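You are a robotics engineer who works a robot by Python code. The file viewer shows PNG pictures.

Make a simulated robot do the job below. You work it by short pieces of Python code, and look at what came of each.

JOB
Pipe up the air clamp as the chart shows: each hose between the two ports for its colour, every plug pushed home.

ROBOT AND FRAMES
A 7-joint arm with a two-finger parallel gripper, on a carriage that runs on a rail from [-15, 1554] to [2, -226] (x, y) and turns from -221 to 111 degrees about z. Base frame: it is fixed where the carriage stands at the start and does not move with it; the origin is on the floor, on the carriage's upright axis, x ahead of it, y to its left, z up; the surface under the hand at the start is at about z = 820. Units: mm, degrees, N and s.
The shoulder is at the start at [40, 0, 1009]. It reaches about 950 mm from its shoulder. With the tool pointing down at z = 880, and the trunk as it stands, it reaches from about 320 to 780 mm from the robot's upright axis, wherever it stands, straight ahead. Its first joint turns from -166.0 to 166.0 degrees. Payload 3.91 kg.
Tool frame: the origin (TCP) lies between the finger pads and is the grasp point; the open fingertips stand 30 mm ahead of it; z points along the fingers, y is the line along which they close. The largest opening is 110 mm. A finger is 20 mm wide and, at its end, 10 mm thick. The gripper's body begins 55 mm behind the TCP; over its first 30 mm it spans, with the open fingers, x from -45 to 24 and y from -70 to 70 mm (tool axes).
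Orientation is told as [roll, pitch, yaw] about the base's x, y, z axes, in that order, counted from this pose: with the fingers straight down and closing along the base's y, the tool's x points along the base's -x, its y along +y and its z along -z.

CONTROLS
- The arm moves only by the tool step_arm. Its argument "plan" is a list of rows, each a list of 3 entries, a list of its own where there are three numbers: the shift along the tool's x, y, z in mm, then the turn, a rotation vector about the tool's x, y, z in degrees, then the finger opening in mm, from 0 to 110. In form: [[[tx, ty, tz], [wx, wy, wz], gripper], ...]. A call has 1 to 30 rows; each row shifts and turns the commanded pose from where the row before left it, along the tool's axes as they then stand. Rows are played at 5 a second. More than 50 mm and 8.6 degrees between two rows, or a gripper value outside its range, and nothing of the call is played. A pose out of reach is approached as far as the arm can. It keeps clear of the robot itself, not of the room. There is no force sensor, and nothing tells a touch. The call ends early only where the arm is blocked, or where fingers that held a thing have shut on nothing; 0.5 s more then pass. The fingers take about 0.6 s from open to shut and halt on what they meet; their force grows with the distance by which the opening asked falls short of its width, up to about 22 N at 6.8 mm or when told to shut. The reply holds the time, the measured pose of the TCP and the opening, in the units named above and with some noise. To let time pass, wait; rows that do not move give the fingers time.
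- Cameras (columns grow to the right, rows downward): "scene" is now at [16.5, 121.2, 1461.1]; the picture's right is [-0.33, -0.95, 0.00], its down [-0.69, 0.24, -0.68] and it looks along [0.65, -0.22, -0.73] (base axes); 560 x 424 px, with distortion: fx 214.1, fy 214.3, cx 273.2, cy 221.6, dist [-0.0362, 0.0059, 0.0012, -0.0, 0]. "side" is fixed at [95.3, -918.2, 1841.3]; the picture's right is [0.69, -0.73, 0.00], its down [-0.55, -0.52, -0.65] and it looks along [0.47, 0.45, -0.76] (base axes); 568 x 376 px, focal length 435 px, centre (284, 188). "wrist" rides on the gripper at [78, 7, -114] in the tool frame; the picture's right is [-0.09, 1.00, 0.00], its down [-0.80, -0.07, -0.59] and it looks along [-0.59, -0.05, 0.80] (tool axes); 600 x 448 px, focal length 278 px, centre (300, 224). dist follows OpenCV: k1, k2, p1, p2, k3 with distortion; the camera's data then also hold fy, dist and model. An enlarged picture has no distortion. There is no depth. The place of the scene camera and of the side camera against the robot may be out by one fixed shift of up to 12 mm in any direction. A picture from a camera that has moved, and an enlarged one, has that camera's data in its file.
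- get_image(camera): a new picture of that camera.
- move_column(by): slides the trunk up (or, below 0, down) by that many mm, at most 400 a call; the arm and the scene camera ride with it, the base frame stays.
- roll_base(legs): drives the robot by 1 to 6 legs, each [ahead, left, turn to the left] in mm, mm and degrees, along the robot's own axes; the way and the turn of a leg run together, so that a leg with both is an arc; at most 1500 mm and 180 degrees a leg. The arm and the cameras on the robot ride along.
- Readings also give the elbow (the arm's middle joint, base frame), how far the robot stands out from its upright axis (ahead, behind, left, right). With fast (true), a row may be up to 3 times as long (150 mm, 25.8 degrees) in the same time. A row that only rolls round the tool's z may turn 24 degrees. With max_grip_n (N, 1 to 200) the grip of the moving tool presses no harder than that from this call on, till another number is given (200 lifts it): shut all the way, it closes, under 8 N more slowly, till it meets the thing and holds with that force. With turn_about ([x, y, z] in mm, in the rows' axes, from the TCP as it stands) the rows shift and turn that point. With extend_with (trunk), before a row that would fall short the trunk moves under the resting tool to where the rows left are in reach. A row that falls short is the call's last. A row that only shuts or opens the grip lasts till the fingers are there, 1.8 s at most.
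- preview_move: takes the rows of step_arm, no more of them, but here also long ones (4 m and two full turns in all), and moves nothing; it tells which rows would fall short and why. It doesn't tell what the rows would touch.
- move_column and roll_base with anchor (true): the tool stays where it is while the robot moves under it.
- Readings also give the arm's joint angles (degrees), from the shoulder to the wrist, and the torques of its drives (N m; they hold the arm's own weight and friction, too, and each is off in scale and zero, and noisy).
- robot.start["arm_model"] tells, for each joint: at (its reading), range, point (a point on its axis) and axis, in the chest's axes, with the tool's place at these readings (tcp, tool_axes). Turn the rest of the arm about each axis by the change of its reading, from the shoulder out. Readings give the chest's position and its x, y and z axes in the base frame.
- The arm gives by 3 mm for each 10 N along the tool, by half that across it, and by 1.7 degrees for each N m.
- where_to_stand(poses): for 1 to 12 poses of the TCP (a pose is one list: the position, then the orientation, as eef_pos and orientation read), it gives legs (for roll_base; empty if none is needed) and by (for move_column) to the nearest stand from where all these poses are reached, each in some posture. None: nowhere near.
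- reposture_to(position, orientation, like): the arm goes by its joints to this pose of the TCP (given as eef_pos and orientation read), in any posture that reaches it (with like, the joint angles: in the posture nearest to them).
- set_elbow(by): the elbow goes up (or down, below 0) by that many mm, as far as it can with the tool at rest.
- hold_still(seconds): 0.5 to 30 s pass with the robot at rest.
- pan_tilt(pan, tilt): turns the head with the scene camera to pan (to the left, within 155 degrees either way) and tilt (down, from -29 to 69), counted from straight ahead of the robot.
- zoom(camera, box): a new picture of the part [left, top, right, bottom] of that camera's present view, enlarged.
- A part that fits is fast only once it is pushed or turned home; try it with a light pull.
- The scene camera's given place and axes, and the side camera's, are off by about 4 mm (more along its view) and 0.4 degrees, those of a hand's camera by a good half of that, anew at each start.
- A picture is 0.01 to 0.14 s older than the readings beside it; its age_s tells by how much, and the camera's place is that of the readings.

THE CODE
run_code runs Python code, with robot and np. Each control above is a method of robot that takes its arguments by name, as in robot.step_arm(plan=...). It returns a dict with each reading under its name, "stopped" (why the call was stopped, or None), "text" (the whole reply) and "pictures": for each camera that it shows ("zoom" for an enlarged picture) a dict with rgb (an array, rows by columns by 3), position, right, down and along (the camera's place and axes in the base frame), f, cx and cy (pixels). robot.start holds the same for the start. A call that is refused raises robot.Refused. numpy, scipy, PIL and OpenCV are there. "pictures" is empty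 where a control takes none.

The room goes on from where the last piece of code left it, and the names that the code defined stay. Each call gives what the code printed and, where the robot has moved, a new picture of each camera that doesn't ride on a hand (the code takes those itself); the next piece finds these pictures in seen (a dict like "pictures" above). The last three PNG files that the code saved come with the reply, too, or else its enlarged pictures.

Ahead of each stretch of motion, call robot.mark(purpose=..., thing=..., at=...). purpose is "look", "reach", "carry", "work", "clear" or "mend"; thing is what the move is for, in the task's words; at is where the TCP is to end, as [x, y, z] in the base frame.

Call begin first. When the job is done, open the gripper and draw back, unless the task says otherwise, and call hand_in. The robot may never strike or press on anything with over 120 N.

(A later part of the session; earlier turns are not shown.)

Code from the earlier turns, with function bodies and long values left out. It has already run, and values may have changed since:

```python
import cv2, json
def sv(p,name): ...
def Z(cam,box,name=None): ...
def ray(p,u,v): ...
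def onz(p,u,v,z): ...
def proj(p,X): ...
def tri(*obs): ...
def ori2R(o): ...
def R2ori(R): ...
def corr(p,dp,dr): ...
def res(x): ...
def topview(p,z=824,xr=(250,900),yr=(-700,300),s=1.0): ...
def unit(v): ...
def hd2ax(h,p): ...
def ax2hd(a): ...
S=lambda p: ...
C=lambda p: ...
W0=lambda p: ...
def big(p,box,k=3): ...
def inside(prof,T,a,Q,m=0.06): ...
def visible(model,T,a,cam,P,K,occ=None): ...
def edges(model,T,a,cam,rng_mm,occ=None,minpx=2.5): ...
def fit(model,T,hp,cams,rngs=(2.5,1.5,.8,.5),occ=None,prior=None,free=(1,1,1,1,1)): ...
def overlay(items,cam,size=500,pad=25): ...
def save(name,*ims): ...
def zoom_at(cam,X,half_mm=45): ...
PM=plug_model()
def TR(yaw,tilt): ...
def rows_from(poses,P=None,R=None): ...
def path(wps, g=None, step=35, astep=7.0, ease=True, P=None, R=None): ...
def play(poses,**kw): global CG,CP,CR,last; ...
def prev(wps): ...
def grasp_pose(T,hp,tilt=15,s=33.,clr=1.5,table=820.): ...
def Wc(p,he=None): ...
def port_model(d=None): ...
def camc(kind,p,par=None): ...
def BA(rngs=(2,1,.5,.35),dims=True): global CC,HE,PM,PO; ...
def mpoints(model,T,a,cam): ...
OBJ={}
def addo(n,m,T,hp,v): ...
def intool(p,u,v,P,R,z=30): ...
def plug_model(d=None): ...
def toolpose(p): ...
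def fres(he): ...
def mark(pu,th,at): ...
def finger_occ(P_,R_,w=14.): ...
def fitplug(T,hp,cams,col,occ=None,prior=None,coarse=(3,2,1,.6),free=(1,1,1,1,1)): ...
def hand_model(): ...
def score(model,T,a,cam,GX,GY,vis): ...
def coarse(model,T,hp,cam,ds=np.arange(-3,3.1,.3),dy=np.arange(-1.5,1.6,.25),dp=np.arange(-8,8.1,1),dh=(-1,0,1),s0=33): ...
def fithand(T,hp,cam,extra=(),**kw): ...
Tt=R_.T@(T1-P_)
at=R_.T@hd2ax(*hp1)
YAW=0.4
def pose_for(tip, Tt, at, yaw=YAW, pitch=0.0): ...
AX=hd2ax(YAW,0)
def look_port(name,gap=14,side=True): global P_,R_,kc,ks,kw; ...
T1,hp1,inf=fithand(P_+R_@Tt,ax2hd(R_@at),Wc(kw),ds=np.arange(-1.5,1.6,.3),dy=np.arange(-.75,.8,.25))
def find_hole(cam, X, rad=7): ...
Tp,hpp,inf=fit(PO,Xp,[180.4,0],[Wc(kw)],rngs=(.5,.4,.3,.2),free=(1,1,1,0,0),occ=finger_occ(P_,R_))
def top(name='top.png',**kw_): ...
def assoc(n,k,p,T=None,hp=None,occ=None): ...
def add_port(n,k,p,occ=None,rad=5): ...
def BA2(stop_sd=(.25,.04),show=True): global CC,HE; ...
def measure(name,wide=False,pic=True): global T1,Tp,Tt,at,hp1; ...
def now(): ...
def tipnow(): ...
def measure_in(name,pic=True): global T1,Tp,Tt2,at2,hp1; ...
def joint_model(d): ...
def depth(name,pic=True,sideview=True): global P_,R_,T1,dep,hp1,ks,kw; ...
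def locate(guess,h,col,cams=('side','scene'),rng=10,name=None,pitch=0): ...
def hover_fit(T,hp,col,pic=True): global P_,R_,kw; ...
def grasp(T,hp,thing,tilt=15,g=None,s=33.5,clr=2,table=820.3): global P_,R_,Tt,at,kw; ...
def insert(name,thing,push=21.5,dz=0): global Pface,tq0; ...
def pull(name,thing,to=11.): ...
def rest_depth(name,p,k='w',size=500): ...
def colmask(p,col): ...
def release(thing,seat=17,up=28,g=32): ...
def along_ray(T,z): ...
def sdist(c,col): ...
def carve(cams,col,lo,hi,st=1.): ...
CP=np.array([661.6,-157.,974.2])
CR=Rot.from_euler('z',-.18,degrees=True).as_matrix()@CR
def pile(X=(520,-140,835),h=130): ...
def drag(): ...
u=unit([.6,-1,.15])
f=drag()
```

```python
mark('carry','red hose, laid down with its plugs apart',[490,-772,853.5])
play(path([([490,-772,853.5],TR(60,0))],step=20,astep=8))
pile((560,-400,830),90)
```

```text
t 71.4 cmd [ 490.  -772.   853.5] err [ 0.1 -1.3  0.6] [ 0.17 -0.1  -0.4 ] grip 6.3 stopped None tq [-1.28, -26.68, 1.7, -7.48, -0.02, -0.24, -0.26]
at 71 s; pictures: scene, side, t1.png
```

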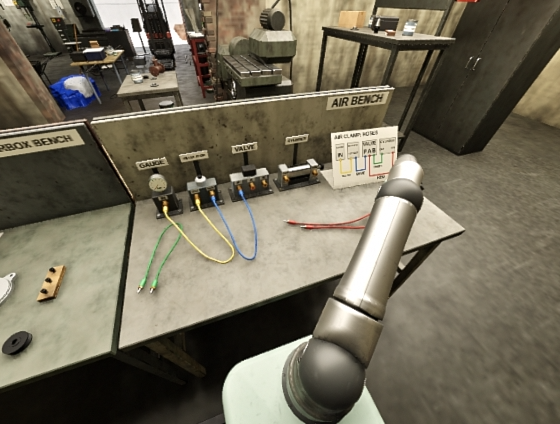

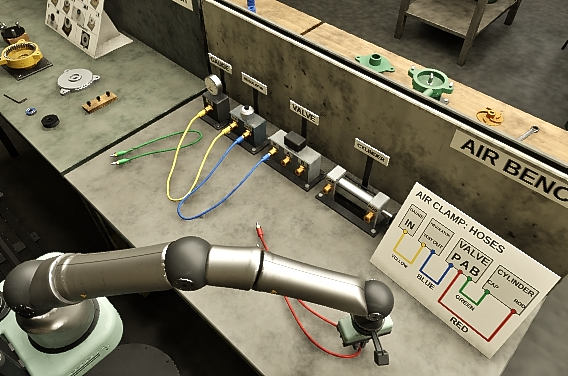

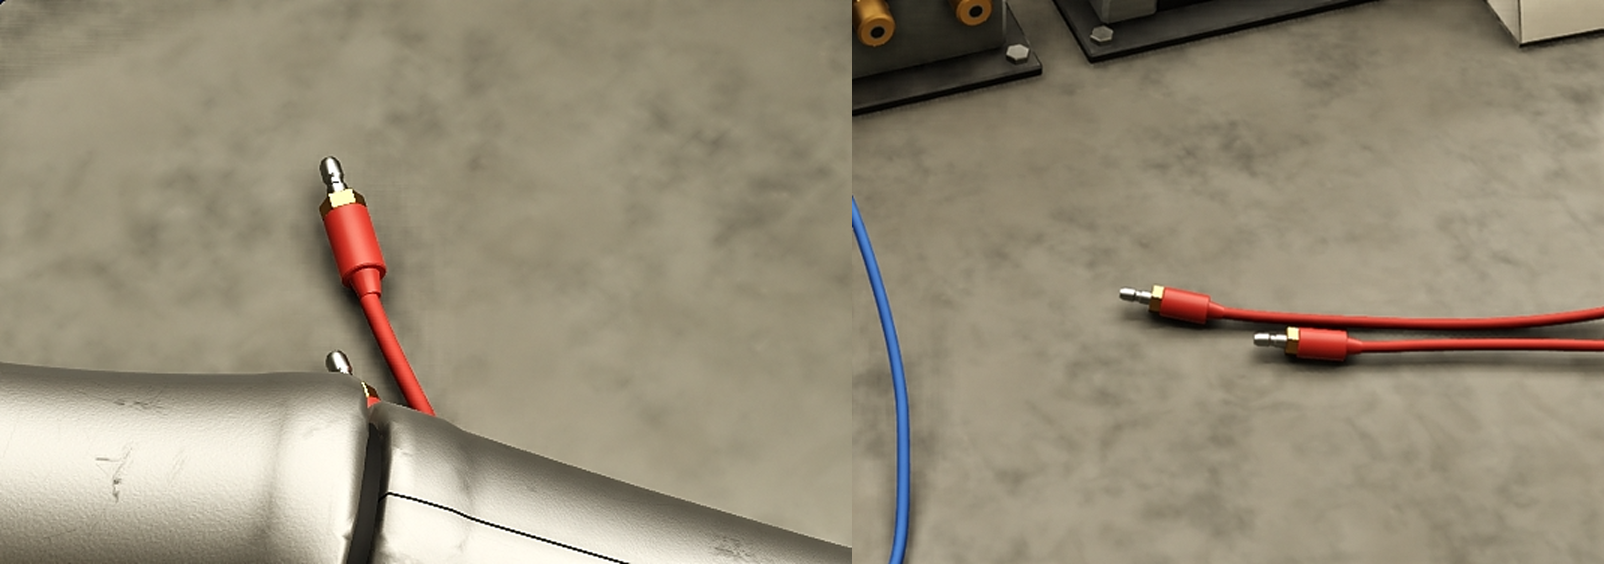

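```python
P0=CP.copy(); Pu=np.array([505,-640,935.]); mark('clear','red hose at its bend',Pu)
ps=[(P0,CR,32),(P0+[0,0,10],CR,32),(P0+[0,2,30],CR,32)]; CG=32
ps+=path([(P0+[3,30,62],TR(60,2)),(Pu,TR(62,6))],P=ps[-1][0],R=CR,step=36)
play(ps,max_grip_n=200)
pile((560,-400,830),90); top(yr=(-800,300))
```

```text
t 74.0 cmd [ 505. -640.  935.] err [-1.  -1.9  0.8] [-0.22  0.23 -0.29] grip 32.1 stopped None tq [-1.3, -22.38, 2.07, -8.06, 0.18, 0.01, -0.25]
at 74 s; pictures: scene, side, t1.png, top.png
```

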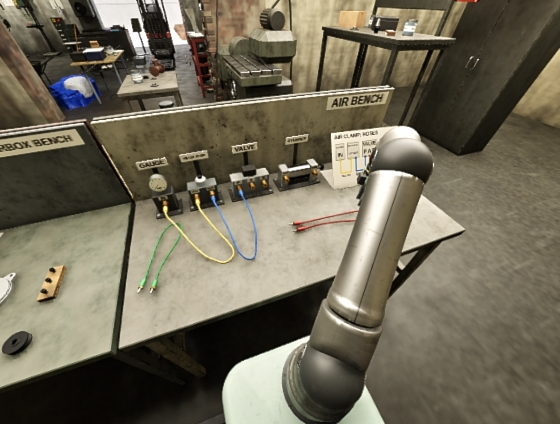

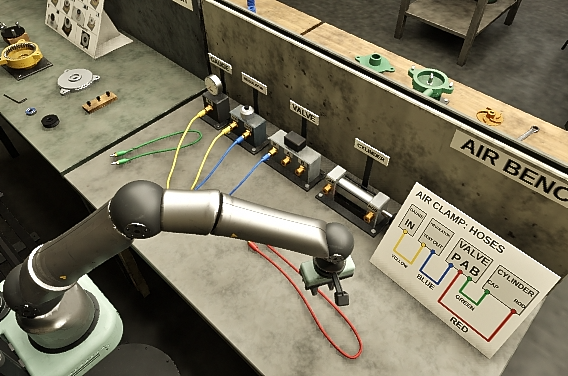

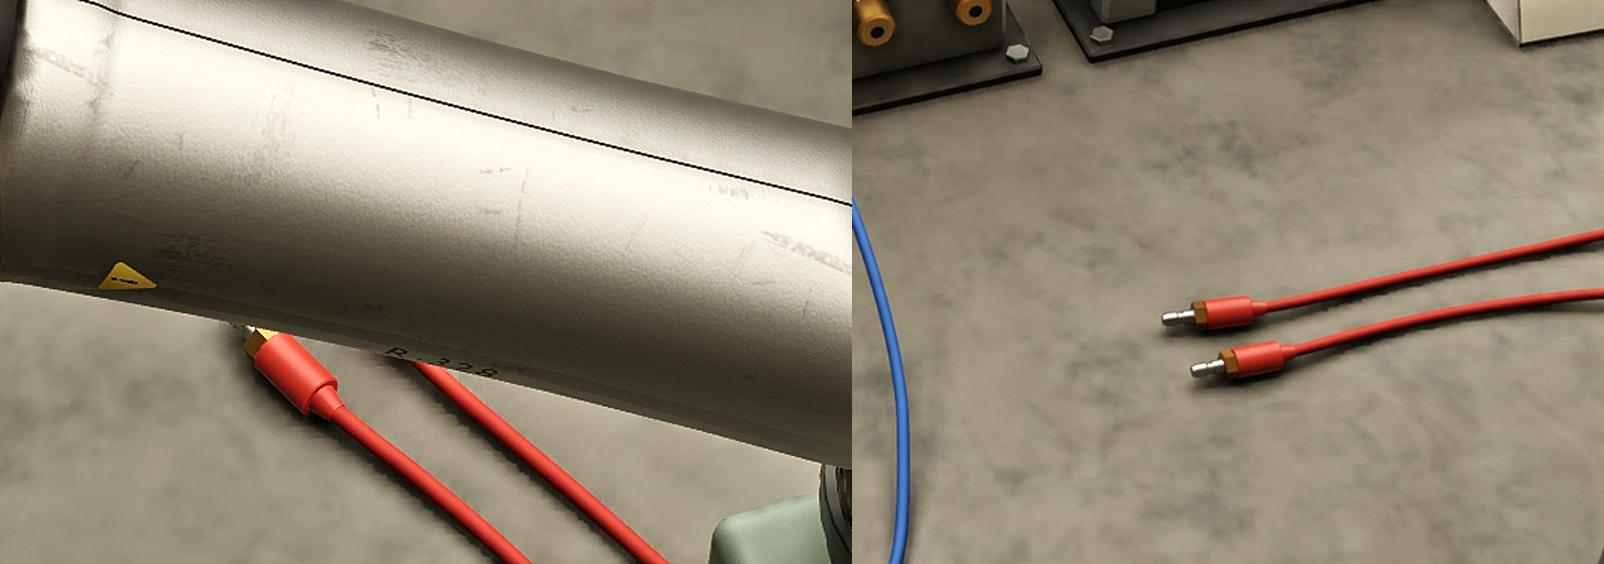

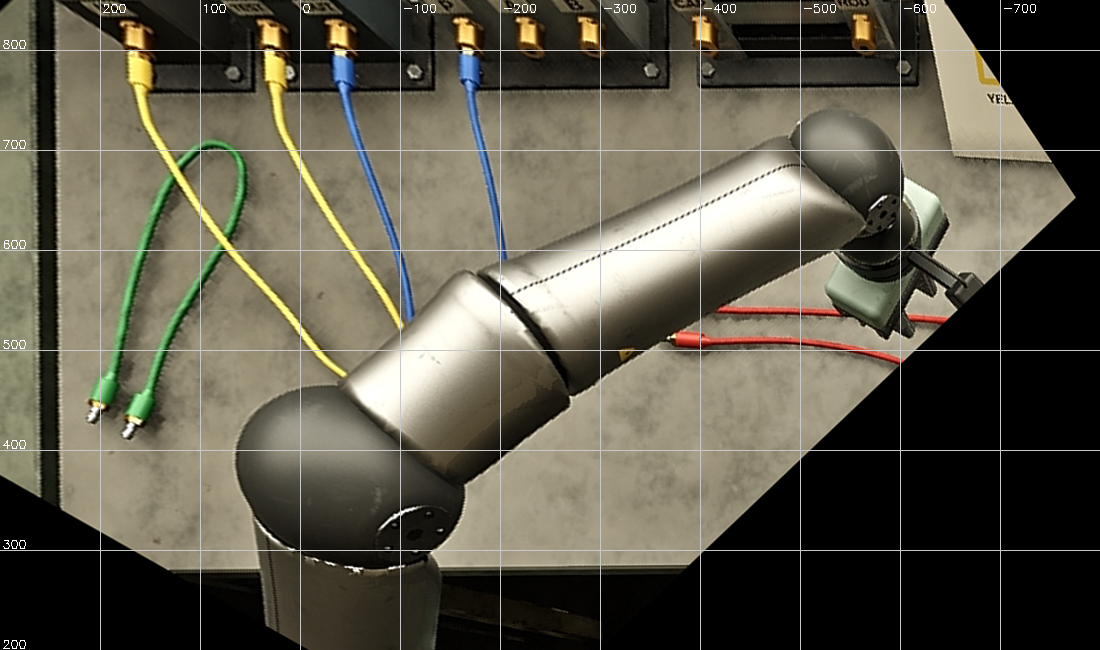

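```python
e1=Z('scene',[290,125,380,195],'e1.png'); e2=Z('side',[340,170,470,275],'e2.png'); e3=Z('side',[275,235,375,315],'e3.png')
t2=zoom_at('scene',np.array([560,-400,830.]),90)
k=560/752
for u,v in((1164,318),(1266,305),(1192,370),(1296,349)): print(onz(C(t2),(u-852)*k,v*420/564,828.3))
```

```text
[ 549.357 -360.523  828.3  ]
[ 540.846 -414.038  828.3  ]
[ 511.94  -360.502  828.3  ]
[ 507.984 -415.767  828.3  ]
at 74 s; pictures: e1.png, e2.png, e3.png
```

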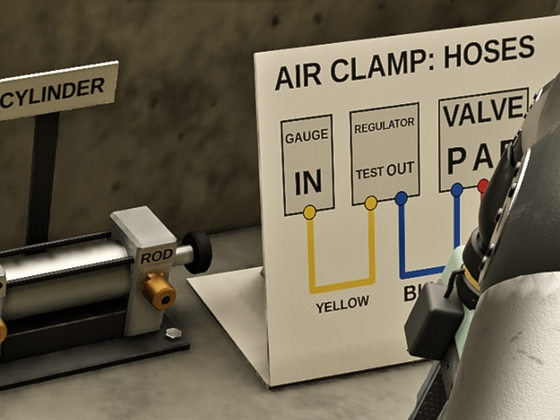

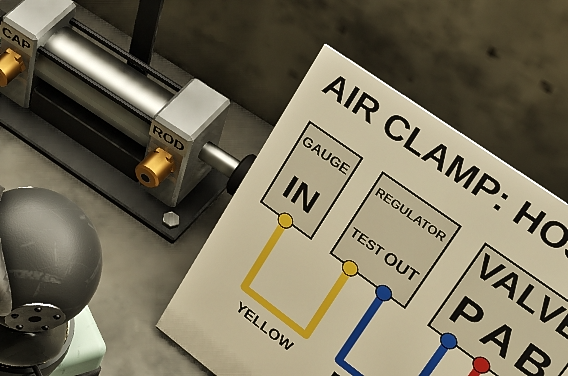

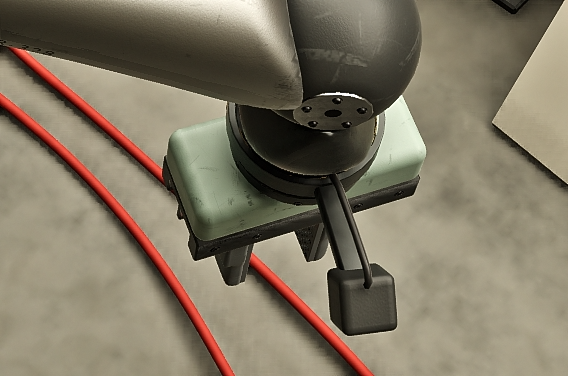

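```python
ct=tri((C(e1),255,53),(S(e2),325,44)); cb=tri((C(e1),269,387),(S(e2),157,327)); print(ct,cb, onz(S(e2),157,327,822),onz(C(e1),188,279,823))
def drawbox(im,c,P,R,xr,yr,zr,k=1,col=(255,0,255)):
    V=np.array([[x_,y_,z_] for x_ in xr for y_ in yr for z_ in zr]); uv=proj(c,P+V@R.T)*k
    for i in range(8):
        for b in(1,2,4):
            if i&b==0: cv2.line(im,tuple(np.round(uv[i]).astype(int)),tuple(np.round(uv[i|b]).astype(int)),col,1)
im=cv2.resize(np.asarray(e3['rgb']).astype(np.uint8),None,fx=2,fy=2,interpolation=cv2.INTER_CUBIC)
Pn,Rn=now(); drawbox(im,S(e3),Pn,Rn,(-24,24),(-63,63),(-115,-55),2); save('b.png',im)
for tl in(15,20,25):
    R=TR(YAW,tl); P=OBJ['ROD']['T']+(22-33.5)*AX-25*R[:,2]; print(tl,P); prev([(P,R)])
```

```text
(array([ 821.9, -661.4, 1048.2]), [0.2, 0.2]) (array([ 694.9, -654. ,  823.5]), [0.3, 0.3]) [ 695.518 -653.776  822.   ] [ 859.446 -665.369  823.   ]
15 [ 744.162 -583.259  905.171]
would fall short: row 1 (row 1: the arm is stretched; short by 4.0 mm and 1.0 degrees; the last pose is in reach with the trunk moved by 50.0 mm; with extend_with the robot looks for a place from which the rows are in reach)
20 [ 742.082 -583.274  904.515]
every row is in reach
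25 [ 740.067 -583.288  903.68 ]
every row is in reach
at 74 s; pictures: scene, side, b.png
```

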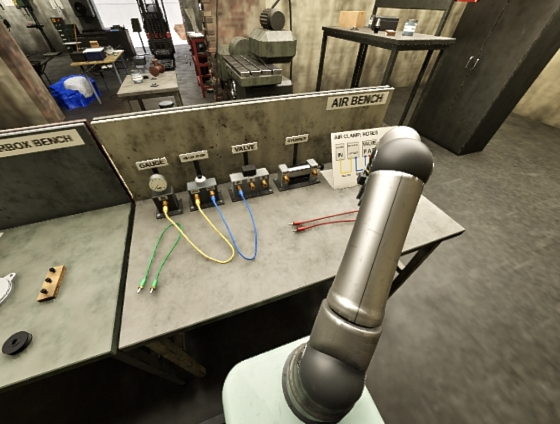

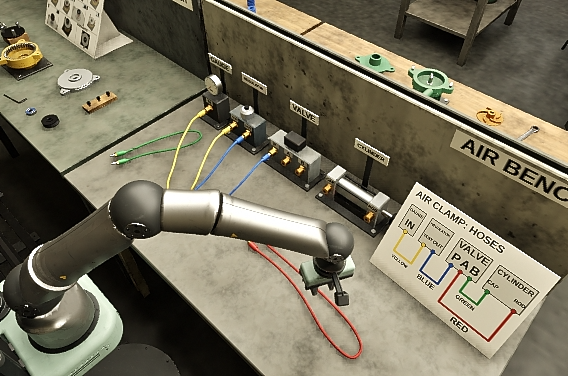

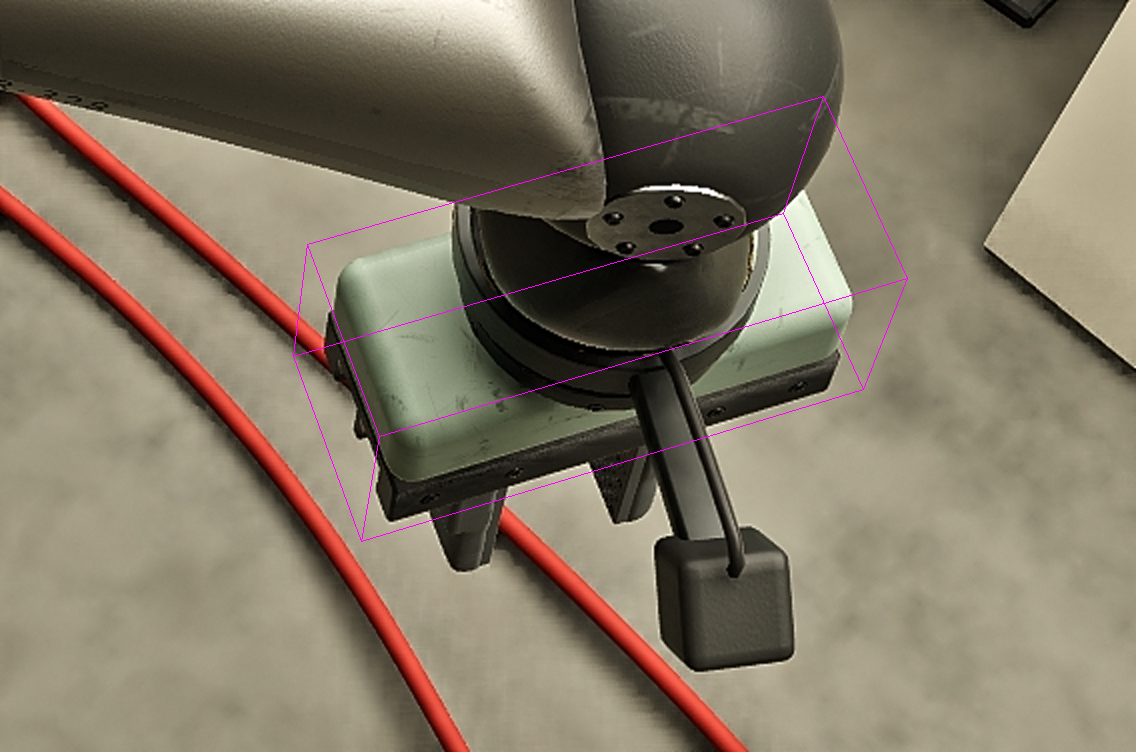

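```python
Tr,hr,inf=fit(PM,[549.4,-360.5,828.6],[81,1],[C(t2)],rngs=(1.5,1,.5),free=(1,1,0,1,0)); print(Tr,hr)
Pg,Rg=grasp_pose(Tr,hr,tilt=23,table=820.5,clr=1.5,s=32)
mark('reach','red hose plug',Pg)
play(path([(Pg-50*Rg[:,2]+[-12,-70,22],TR(76,18)),(Pg-50*Rg[:,2],Rg)],step=38,astep=8,g=26))
T,hp=hover_fit(Tr,hr,'red')
```

```text
[ 547.528 -359.45   828.6  ] [81.965  1.   ]
t 75.8 cmd [ 538.8 -421.2  899.5] err [0.2 1.6 0.7] [-0.19  0.12 -0.03] grip 26.3 stopped None tq [-2.07, -19.24, 3.54, -6.92, 0.37, 0.16, -0.14]
plug [ 548.048 -360.248  829.233] [80.31  -0.299] moved [ 0.52  -0.798  0.633] 0.3 4.57 tool-cmd [0.209 2.566 1.225]
at 76 s; pictures: scene, side, k.png
```

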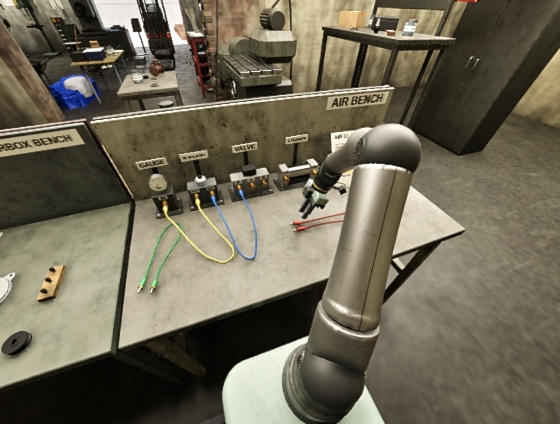

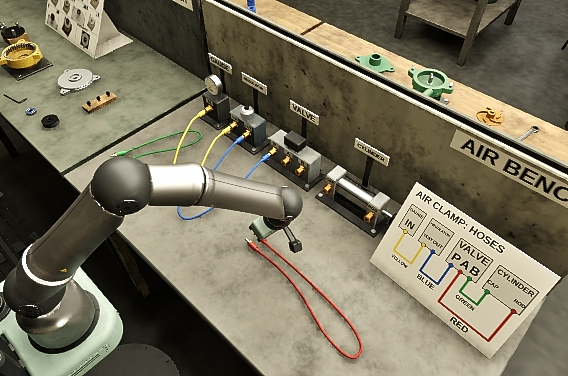

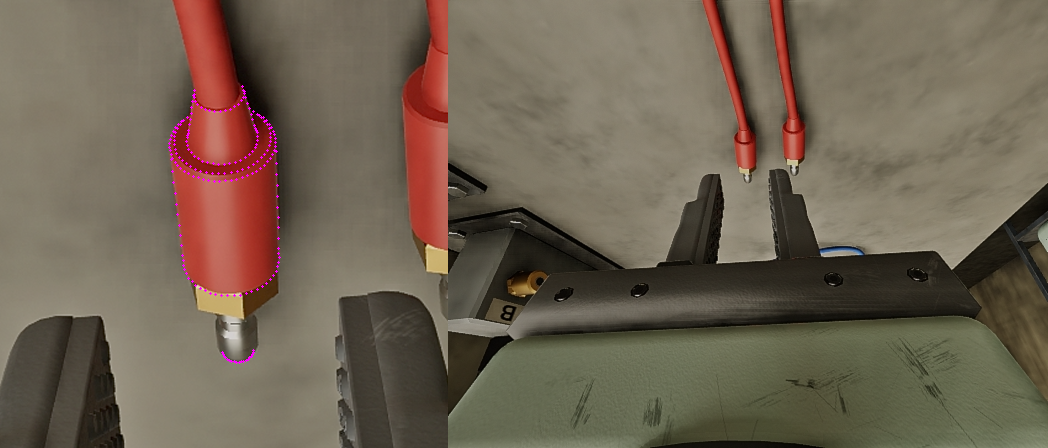

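```python
grasp(T,hp,'red hose plug',tilt=22,g=23,s=32,clr=1.5,table=820.3)
Pp,Rp=pose_for(OBJ['ROD']['T']-12*AX,Tt,at); print(Pp,R2ori(Rp))
mark('carry','red hose plug to cylinder port ROD',Pp)
play(path([(CP+[18,-2,28],TR(74,22)),([640,-470,900],TR(35,22)),([688,-570,904],TR(5,22)),(Pp,Rp)],step=30))
look_port('ROD',gap=12); measure('ROD'); top(yr=(-800,300))
```

```text
t 77.7 cmd [ 540.8 -403.5  853.4] err [-0.   1.7  0. ] [ 0.13  0.17 -0.24] grip 13.5 stopped None tq [-1.78, -20.13, 3.57, -6.38, 0.26, 0.04, -0.2]
in tool [-29.638   0.584  37.777] [-0.931  0.006  0.366] [80.49   0.612] 0.45 4.42
[ 708.737 -583.825  905.35 ] [  0.    -21.442   0.033]
t 80.7 cmd [ 708.7 -583.8  905.4] err [-1.4 -0.6  0.1] [0.09 0.14 0.2 ] grip 14.0 stopped None tq [-1.78, -26.78, 1.07, -8.42, 0.28, -0.5, -0.26]
tool-cmd [-1.416 -1.398 -0.636] [0.109 0.082 0.184]
tip [ 749.445 -584.286  879.825] [0.907 0.154] 0.29 4.15 in tool [-30.168   0.704  38.525] [-0.932  0.011  0.362]
port [ 761.775 -583.831  880.472] wrist only [ 761.313 -583.789  880.741] map [ 762.132 -583.134  881.022] port-tip [12.331  0.455  0.646]
at 81 s; pictures: scene, side, g.png, k.png, top.png
```

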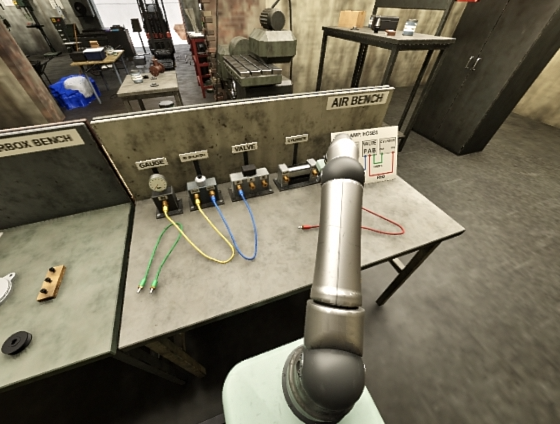

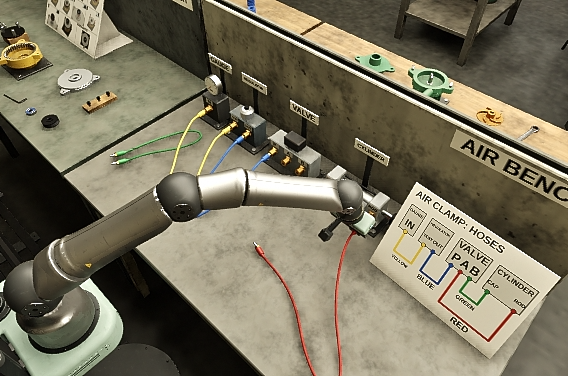

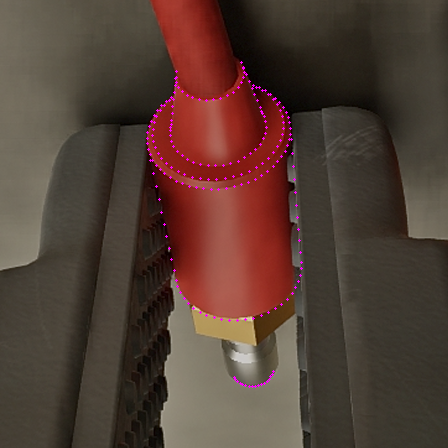

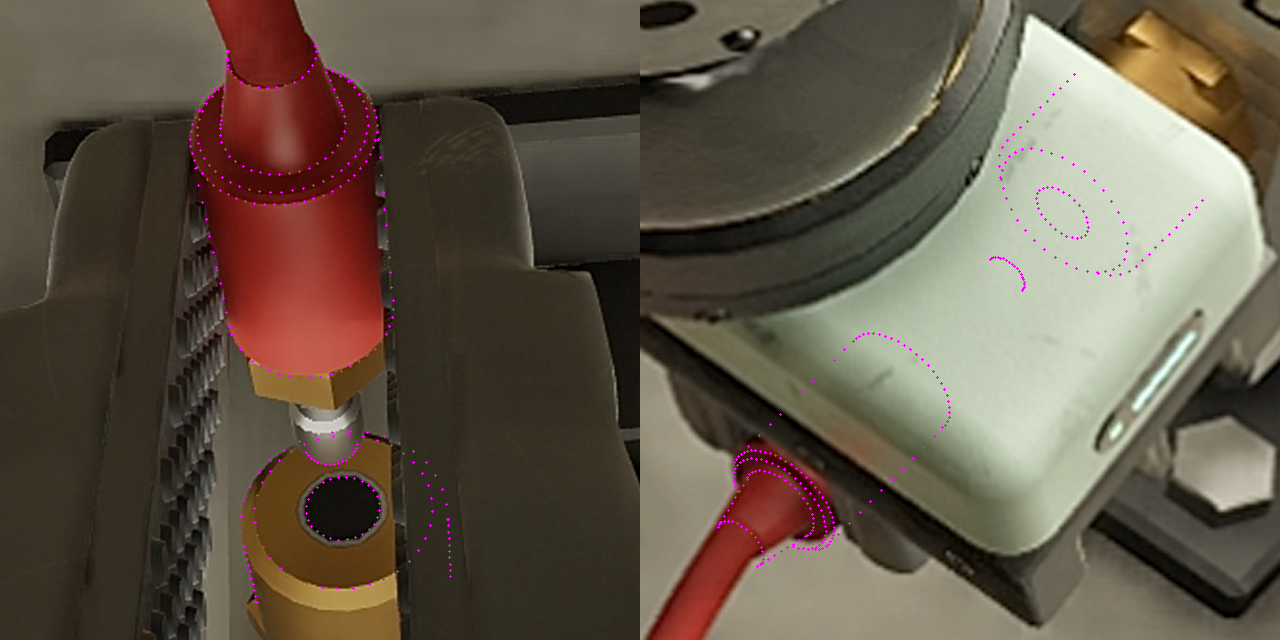

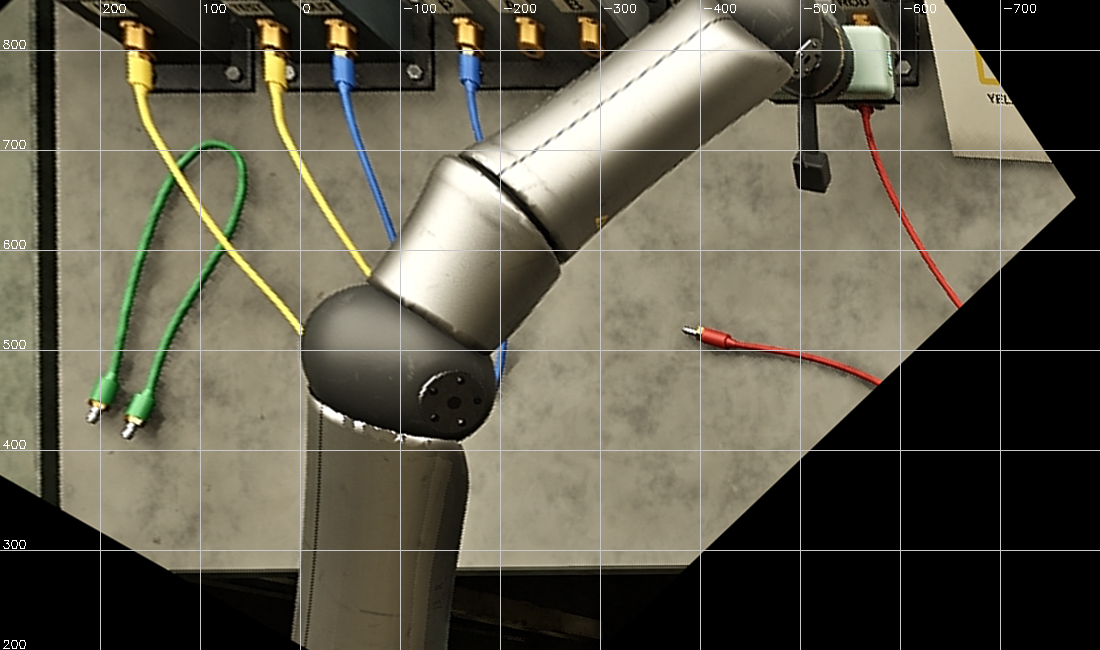

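```python
d_=insert('ROD','red hose plug into cylinder port ROD',dz=-.2)
if d_>15.1: pull('ROD','light pull on red hose plug in port ROD',to=12)
top(yr=(-800,300))
Tr,hr,i3=locate([522,-380],72,'red',name='r2',rng=21); save('l.png',*i3)
```

```text
t 82.3 cmd [ 729.1 -583.3  905.8] err [-1.5 -0.7  0.1] [ 0.09  0.44 -0.3 ] grip 14.0 stopped None tq [-3.38, -28.04, 1.62, -10.02, 0.82, -1.0, -0.19]
force 2.3
t 83.2 cmd [ 742.6 -583.2  905.8] err [-7.  -0.1  0.2] [ 0.28  1.04 -0.23] grip 13.7 stopped None tq [-5.38, -30.15, 3.52, -12.5, 1.81, -3.29, -0.17]
force 12.7
depth 15.7 plug [ 0.291 -1.496] slip [ 0.31 -0.02 -0.21] tool-cmd [-7.8 -1.2  1.2] fit 0.26
t 84.0 cmd [ 733.1 -583.3  905.8] err [ 2.7  0.1 -0.5] [-0.09 -0.36 -0.47] grip 13.7 stopped None tq [-2.05, -26.24, 1.11, -6.47, 0.06, 1.12, -0.3]
force -7.4
depth 15.1 plug [-0.115 -0.19 ] slip [ 0.33 -0.03 -0.27] tool-cmd [ 1.5 -0.1 -0. ] fit 0.36
r2 [ 527.739 -365.079  827.838] [75.73  -1.432] 0.26 1.93
at 84 s; pictures: scene, side, k.png, top.png, l.png
```

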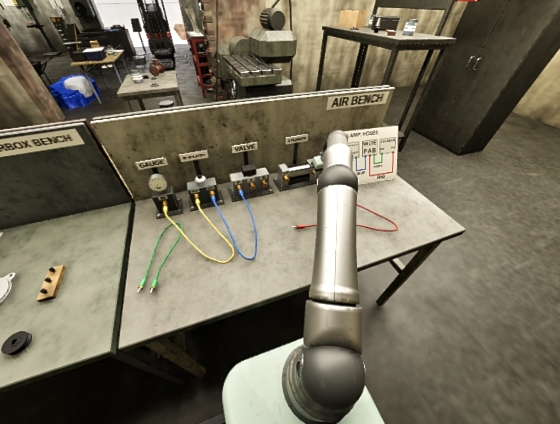

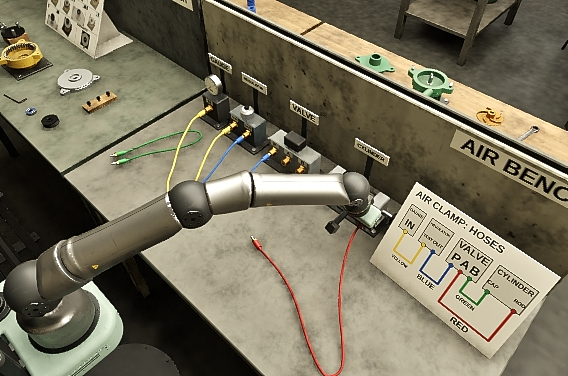

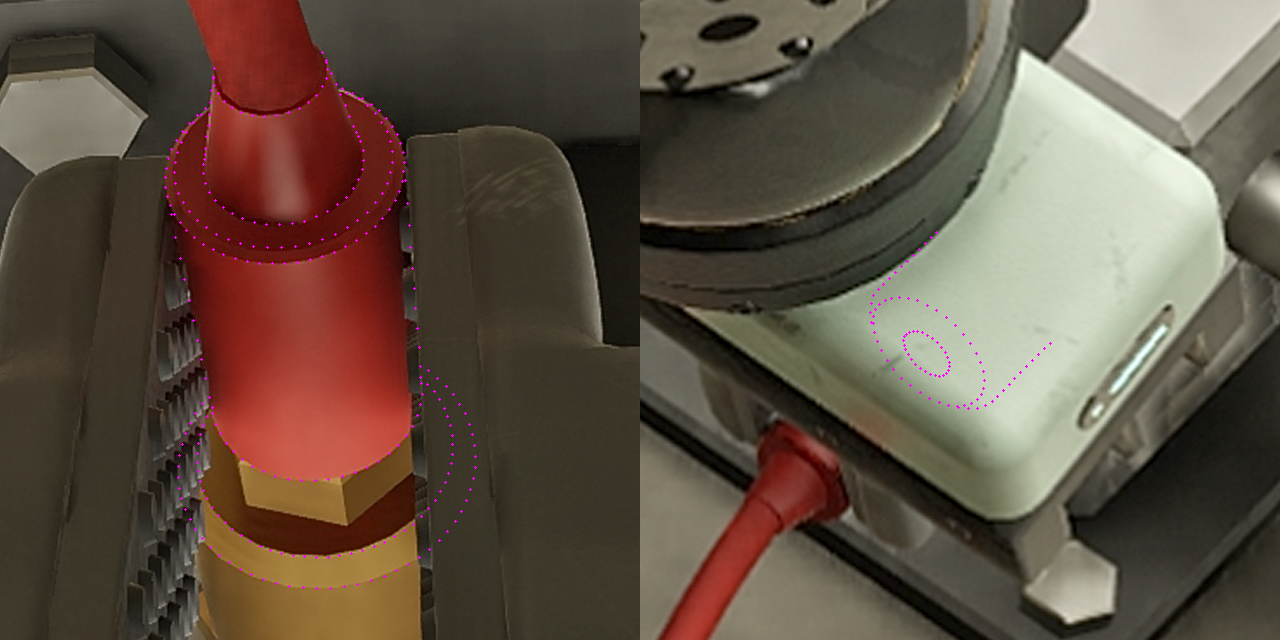

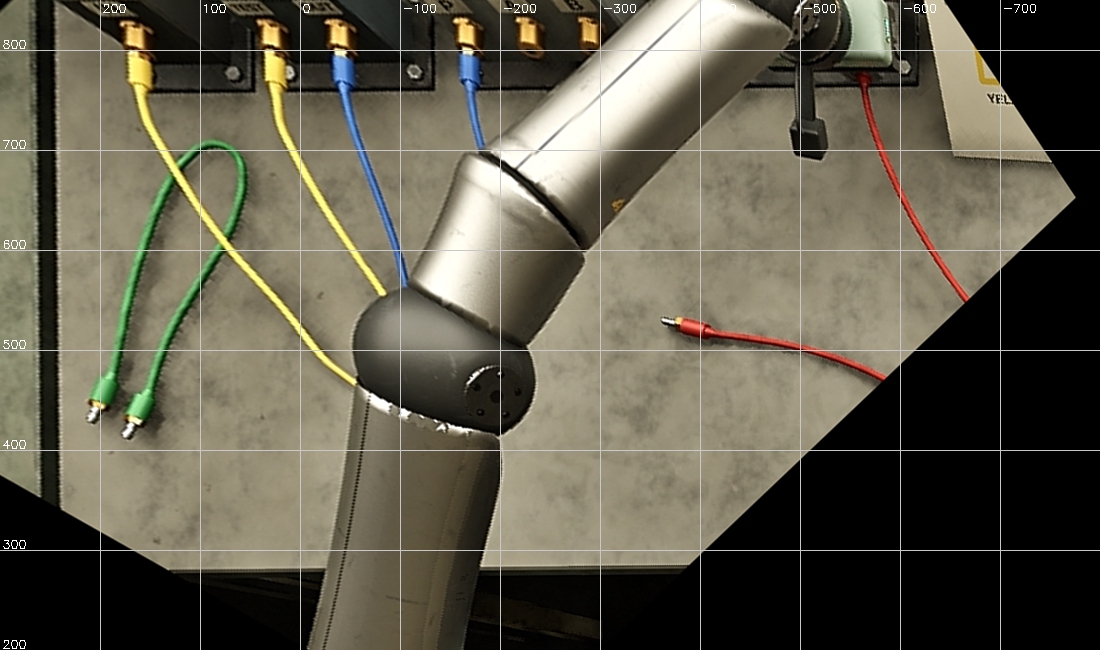

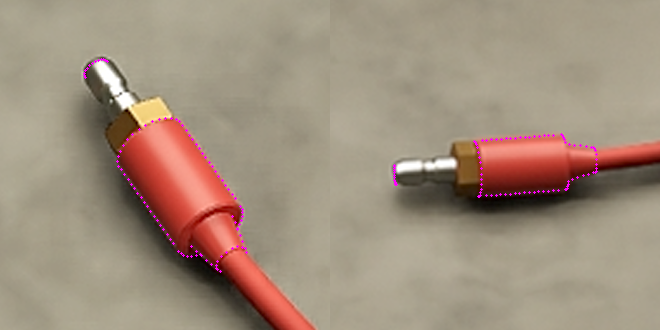

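```python
release('red hose plug in cylinder port ROD')
Pg,Rg=grasp_pose(Tr,hr,table=820.5,clr=2,s=33.5)
mark('reach','second red hose plug',Pg)
play(path([([680,-555,942],TR(10,20)),([570,-460,930],TR(52,16)),(Pg-50*Rg[:,2],Rg)],step=38,astep=8.2))
T,hp=hover_fit(Tr,hr,'red')
```

```text
t 85.5 cmd [ 727.8 -583.3  931.9] err [-0.6 -0.1 -0.7] [0.09 0.04 0.1 ] grip 31.5 stopped None tq [-1.62, -26.35, 0.64, -8.32, 0.21, -0.32, -0.25]
t 88.1 cmd [ 514.6 -416.7  902.4] err [-1.5  2.8  1. ] [ 0.   -0.4   0.07] grip 31.5 stopped None tq [-2.08, -18.38, 2.62, -6.65, 0.18, 0.08, -0.16]
plug [ 527.151 -365.308  828.551] [75.633 -1.195] moved [-0.588 -0.23   0.713] 0.27 4.6 tool-cmd [-1.916  3.193  0.969]
at 88 s; pictures: scene, side, k.png
```

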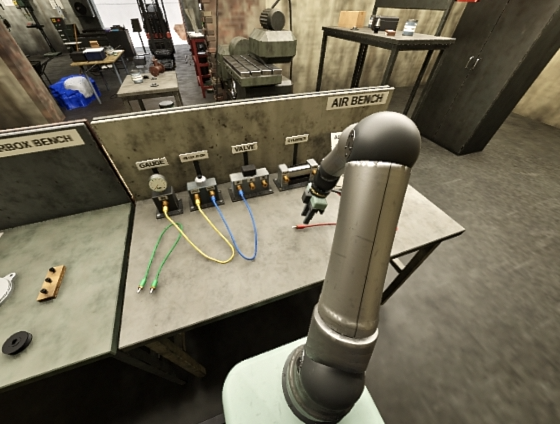

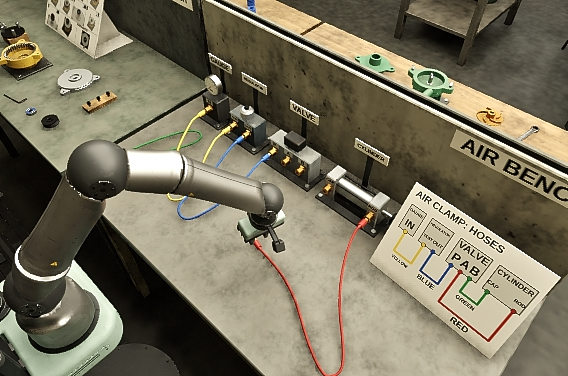

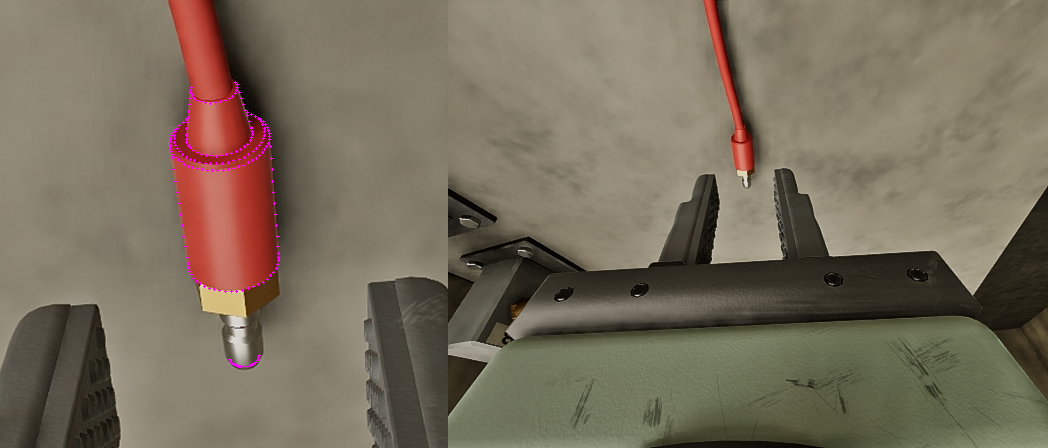

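```python
grasp(T,hp,'second red hose plug')
Pp,Rp=pose_for(OBJ['A']['T']-12*AX,Tt,at); print(Pp,R2ori(Rp))
mark('carry','red hose plug to valve port A',Pp)
play(path([(CP+[14,16,28],TR(68,15)),([660,-282,902],TR(12,15)),(Pp,Rp)],step=30))
look_port('A',gap=12); measure('A'); top(yr=(-800,300))
```

```text
t 90.0 cmd [ 518.5 -406.6  853.9] err [0.9 1.3 1. ] [ 0.15 -0.24  0.02] grip 13.6 stopped None tq [-1.84, -19.31, 2.69, -6.22, 0.27, -0.03, -0.28]
in tool [-31.56    0.736  35.998] [-0.962  0.01   0.273] [76.3   -0.756] 0.5 4.54
[ 707.145 -269.496  907.002] [ -0.    -15.867  -0.154]
t 92.9 cmd [ 707.1 -269.5  907. ] err [0.1 0.6 2.7] [-0.   -0.33  0.05] grip 13.6 stopped None tq [-1.81, -22.67, -0.06, -7.54, 0.22, -0.49, -0.23]
tool-cmd [-0.039  0.22   2.525] [-0.001 -0.251 -0.009]
tip [ 747.972 -268.56   883.696] [0.628 1.013] 0.35 4.44 in tool [-32.087   0.833  36.16 ] [-0.965  0.014  0.261]
port [ 759.107 -268.816  880.726] wrist only [ 757.561 -268.652  881.818] map [ 759.346 -268.785  881.004] port-tip [11.136 -0.257 -2.97 ]
at 93 s; pictures: scene, side, g.png, k.png, top.png
```

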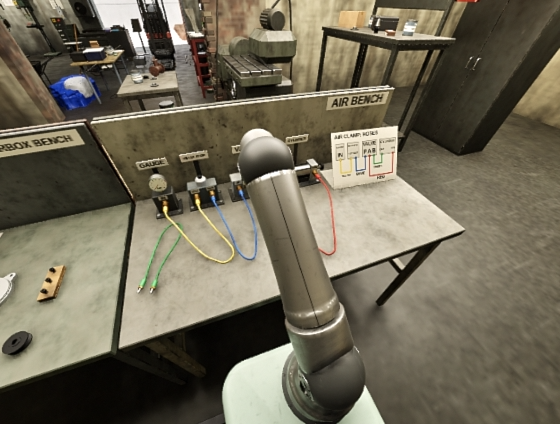

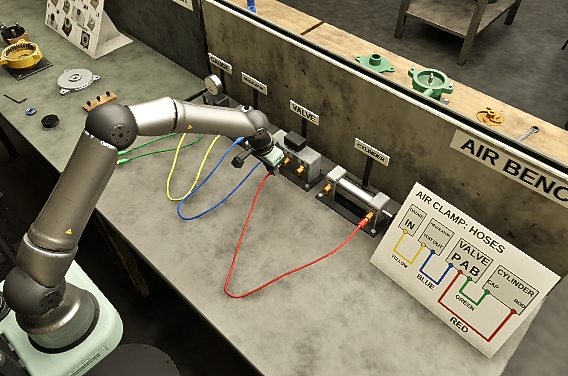

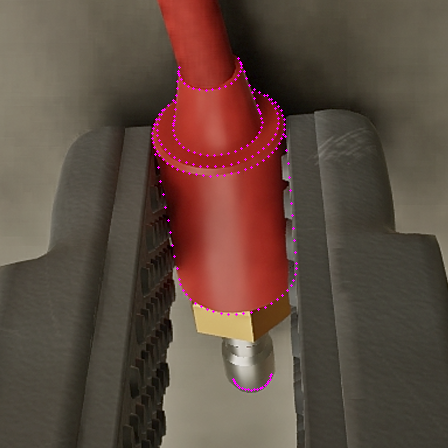

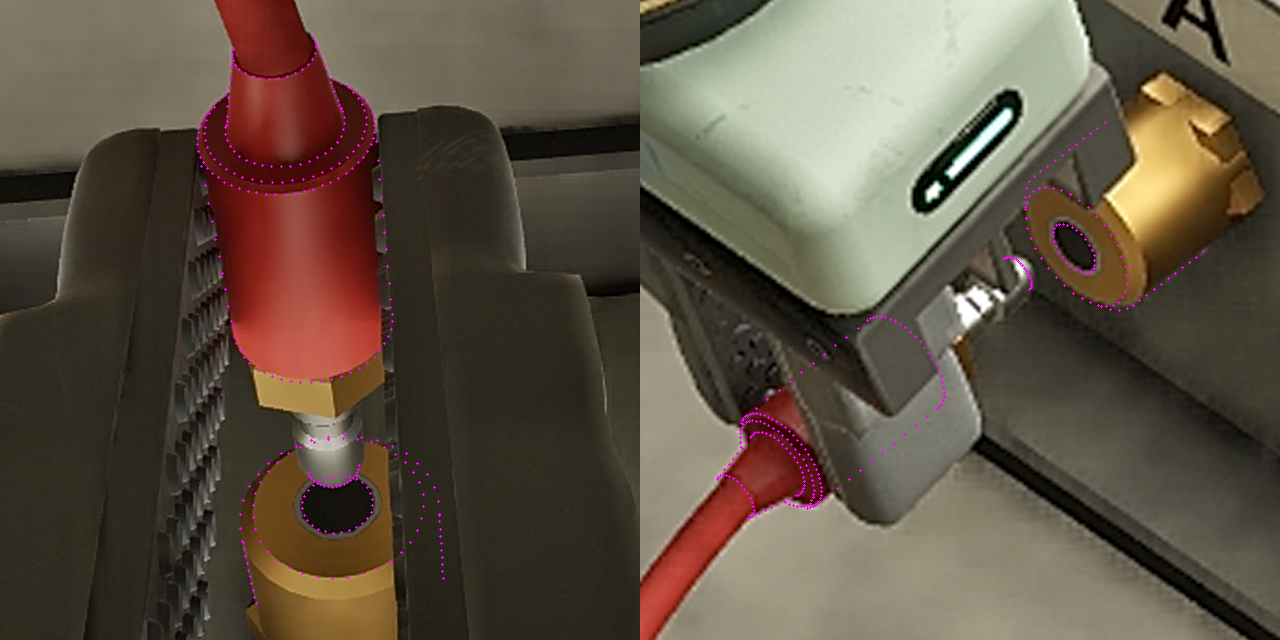

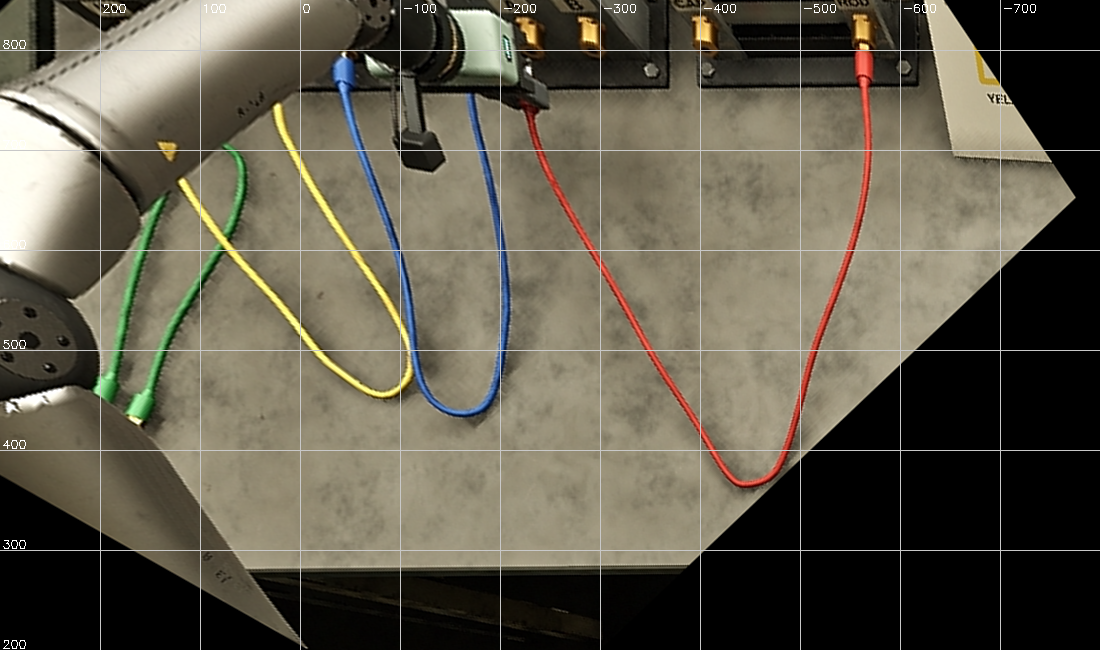

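```python
def to_mouth(name,thing,gap=4.5):
    d=Tp-T1; mark('work',thing,CP+d+16*AX); lat=d-(d@AX)*AX; g=d@AX-gap
    play([(CP+lat+g*.6*AX,CR,0),(CP+lat+g*AX,CR,0)])
    look_port(name,gap=gap); measure(name)
to_mouth('A','red hose plug into valve port A')
```

```text
t 93.5 cmd [ 713.8 -269.8  904. ] err [-0.4 -0.2  2.2] [0.1  0.07 0.08] grip 13.6 stopped None tq [-1.54, -23.57, 0.13, -7.48, 0.18, -0.49, -0.2]
tool-cmd [-0.781 -0.831  0.595] [0.09  0.283 0.086]
tip [ 753.726 -269.815  878.304] [0.708 0.48 ] 0.33 4.51 in tool [-32.157   0.792  36.298] [-0.965  0.013  0.261]
port [ 758.491 -269.167  879.841] wrist only [ 759.528 -269.293  879.097] map [ 759.346 -268.785  881.004] port-tip [4.765 0.648 1.537]
at 94 s; pictures: scene, side, k.png
```

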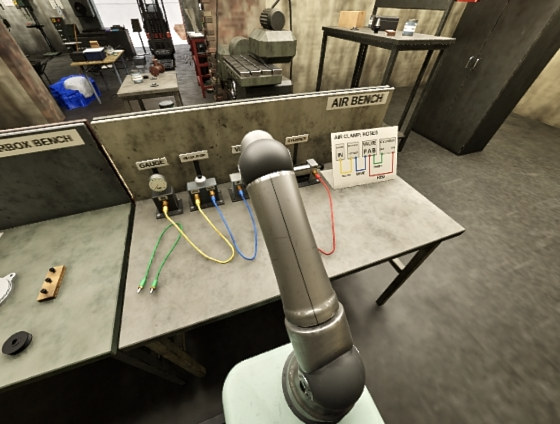

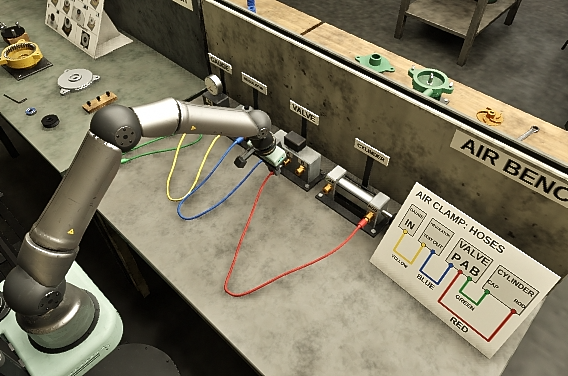

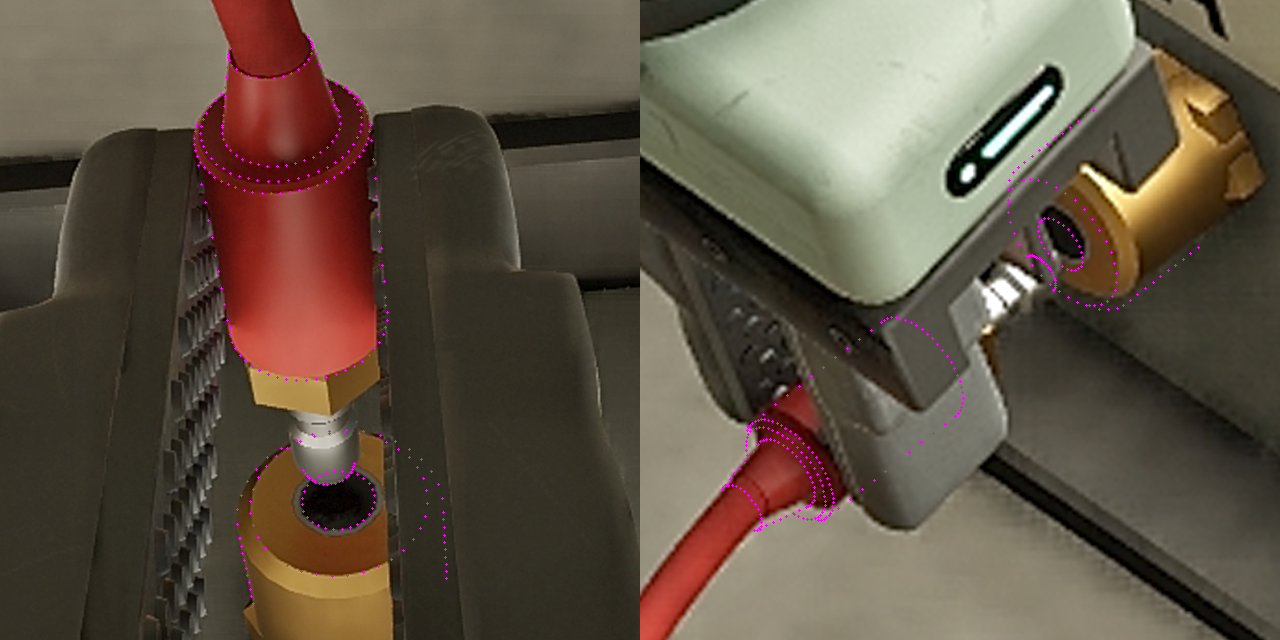

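```python
Tp=Tp+[0,-.15,0]
d_=insert('A','red hose plug into valve port A',dz=-.45)
if d_>15.1: pull('A','light pull on red hose plug in port A',to=12)
top(yr=(-800,300))
Tg1,hg1,i3=locate(OBJ['g1']['T'],161.5,'green',name='g1',rng=3,pitch=4,cams=('scene',)); Tg2,hg2,i4=locate(OBJ['g2']['T'],168,'green',name='g2',rng=3,pitch=12,cams=('scene',)); save('l.png',*i3,*i4)
```

```text
t 94.6 cmd [ 726.5 -269.2  905.1] err [-1.   0.   1.8] [0.   0.27 0.05] grip 13.6 stopped None tq [-1.22, -23.04, 0.21, -8.24, 0.31, -1.08, -0.24]
force 2.7
t 95.5 cmd [ 740.  -269.1  905.1] err [-5.9  0.1  2.4] [0.29 0.97 0.03] grip 13.7 stopped None tq [-1.72, -23.52, 0.04, -12.34, 0.66, -3.43, -0.15]
force 13.4
depth 15.4 plug [ 0.244 -0.853] slip [ 0.21 -0.05 -0.03] tool-cmd [-5.8 -0.4  3.2] fit 0.53
t 96.1 cmd [ 730.5 -269.2  905.1] err [ 3.3 -0.2  1.2] [-0.   -0.43  0.15] grip 13.7 stopped None tq [-1.86, -22.9, -0.62, -5.04, -0.11, 0.97, -0.14]
force -6.6
depth 14.7 plug [0.302 0.568] slip [ 0.18 -0.06  0.01] tool-cmd [2.5 0.6 3. ] fit 0.55
g1 [427.269 201.76  828.432] [161.006   4.005] 0.23 1.0
g2 [407.788 158.598 838.444] [168.551  13.132] 0.2 1.0
at 96 s; pictures: scene, side, k.png, top.png, l.png
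```

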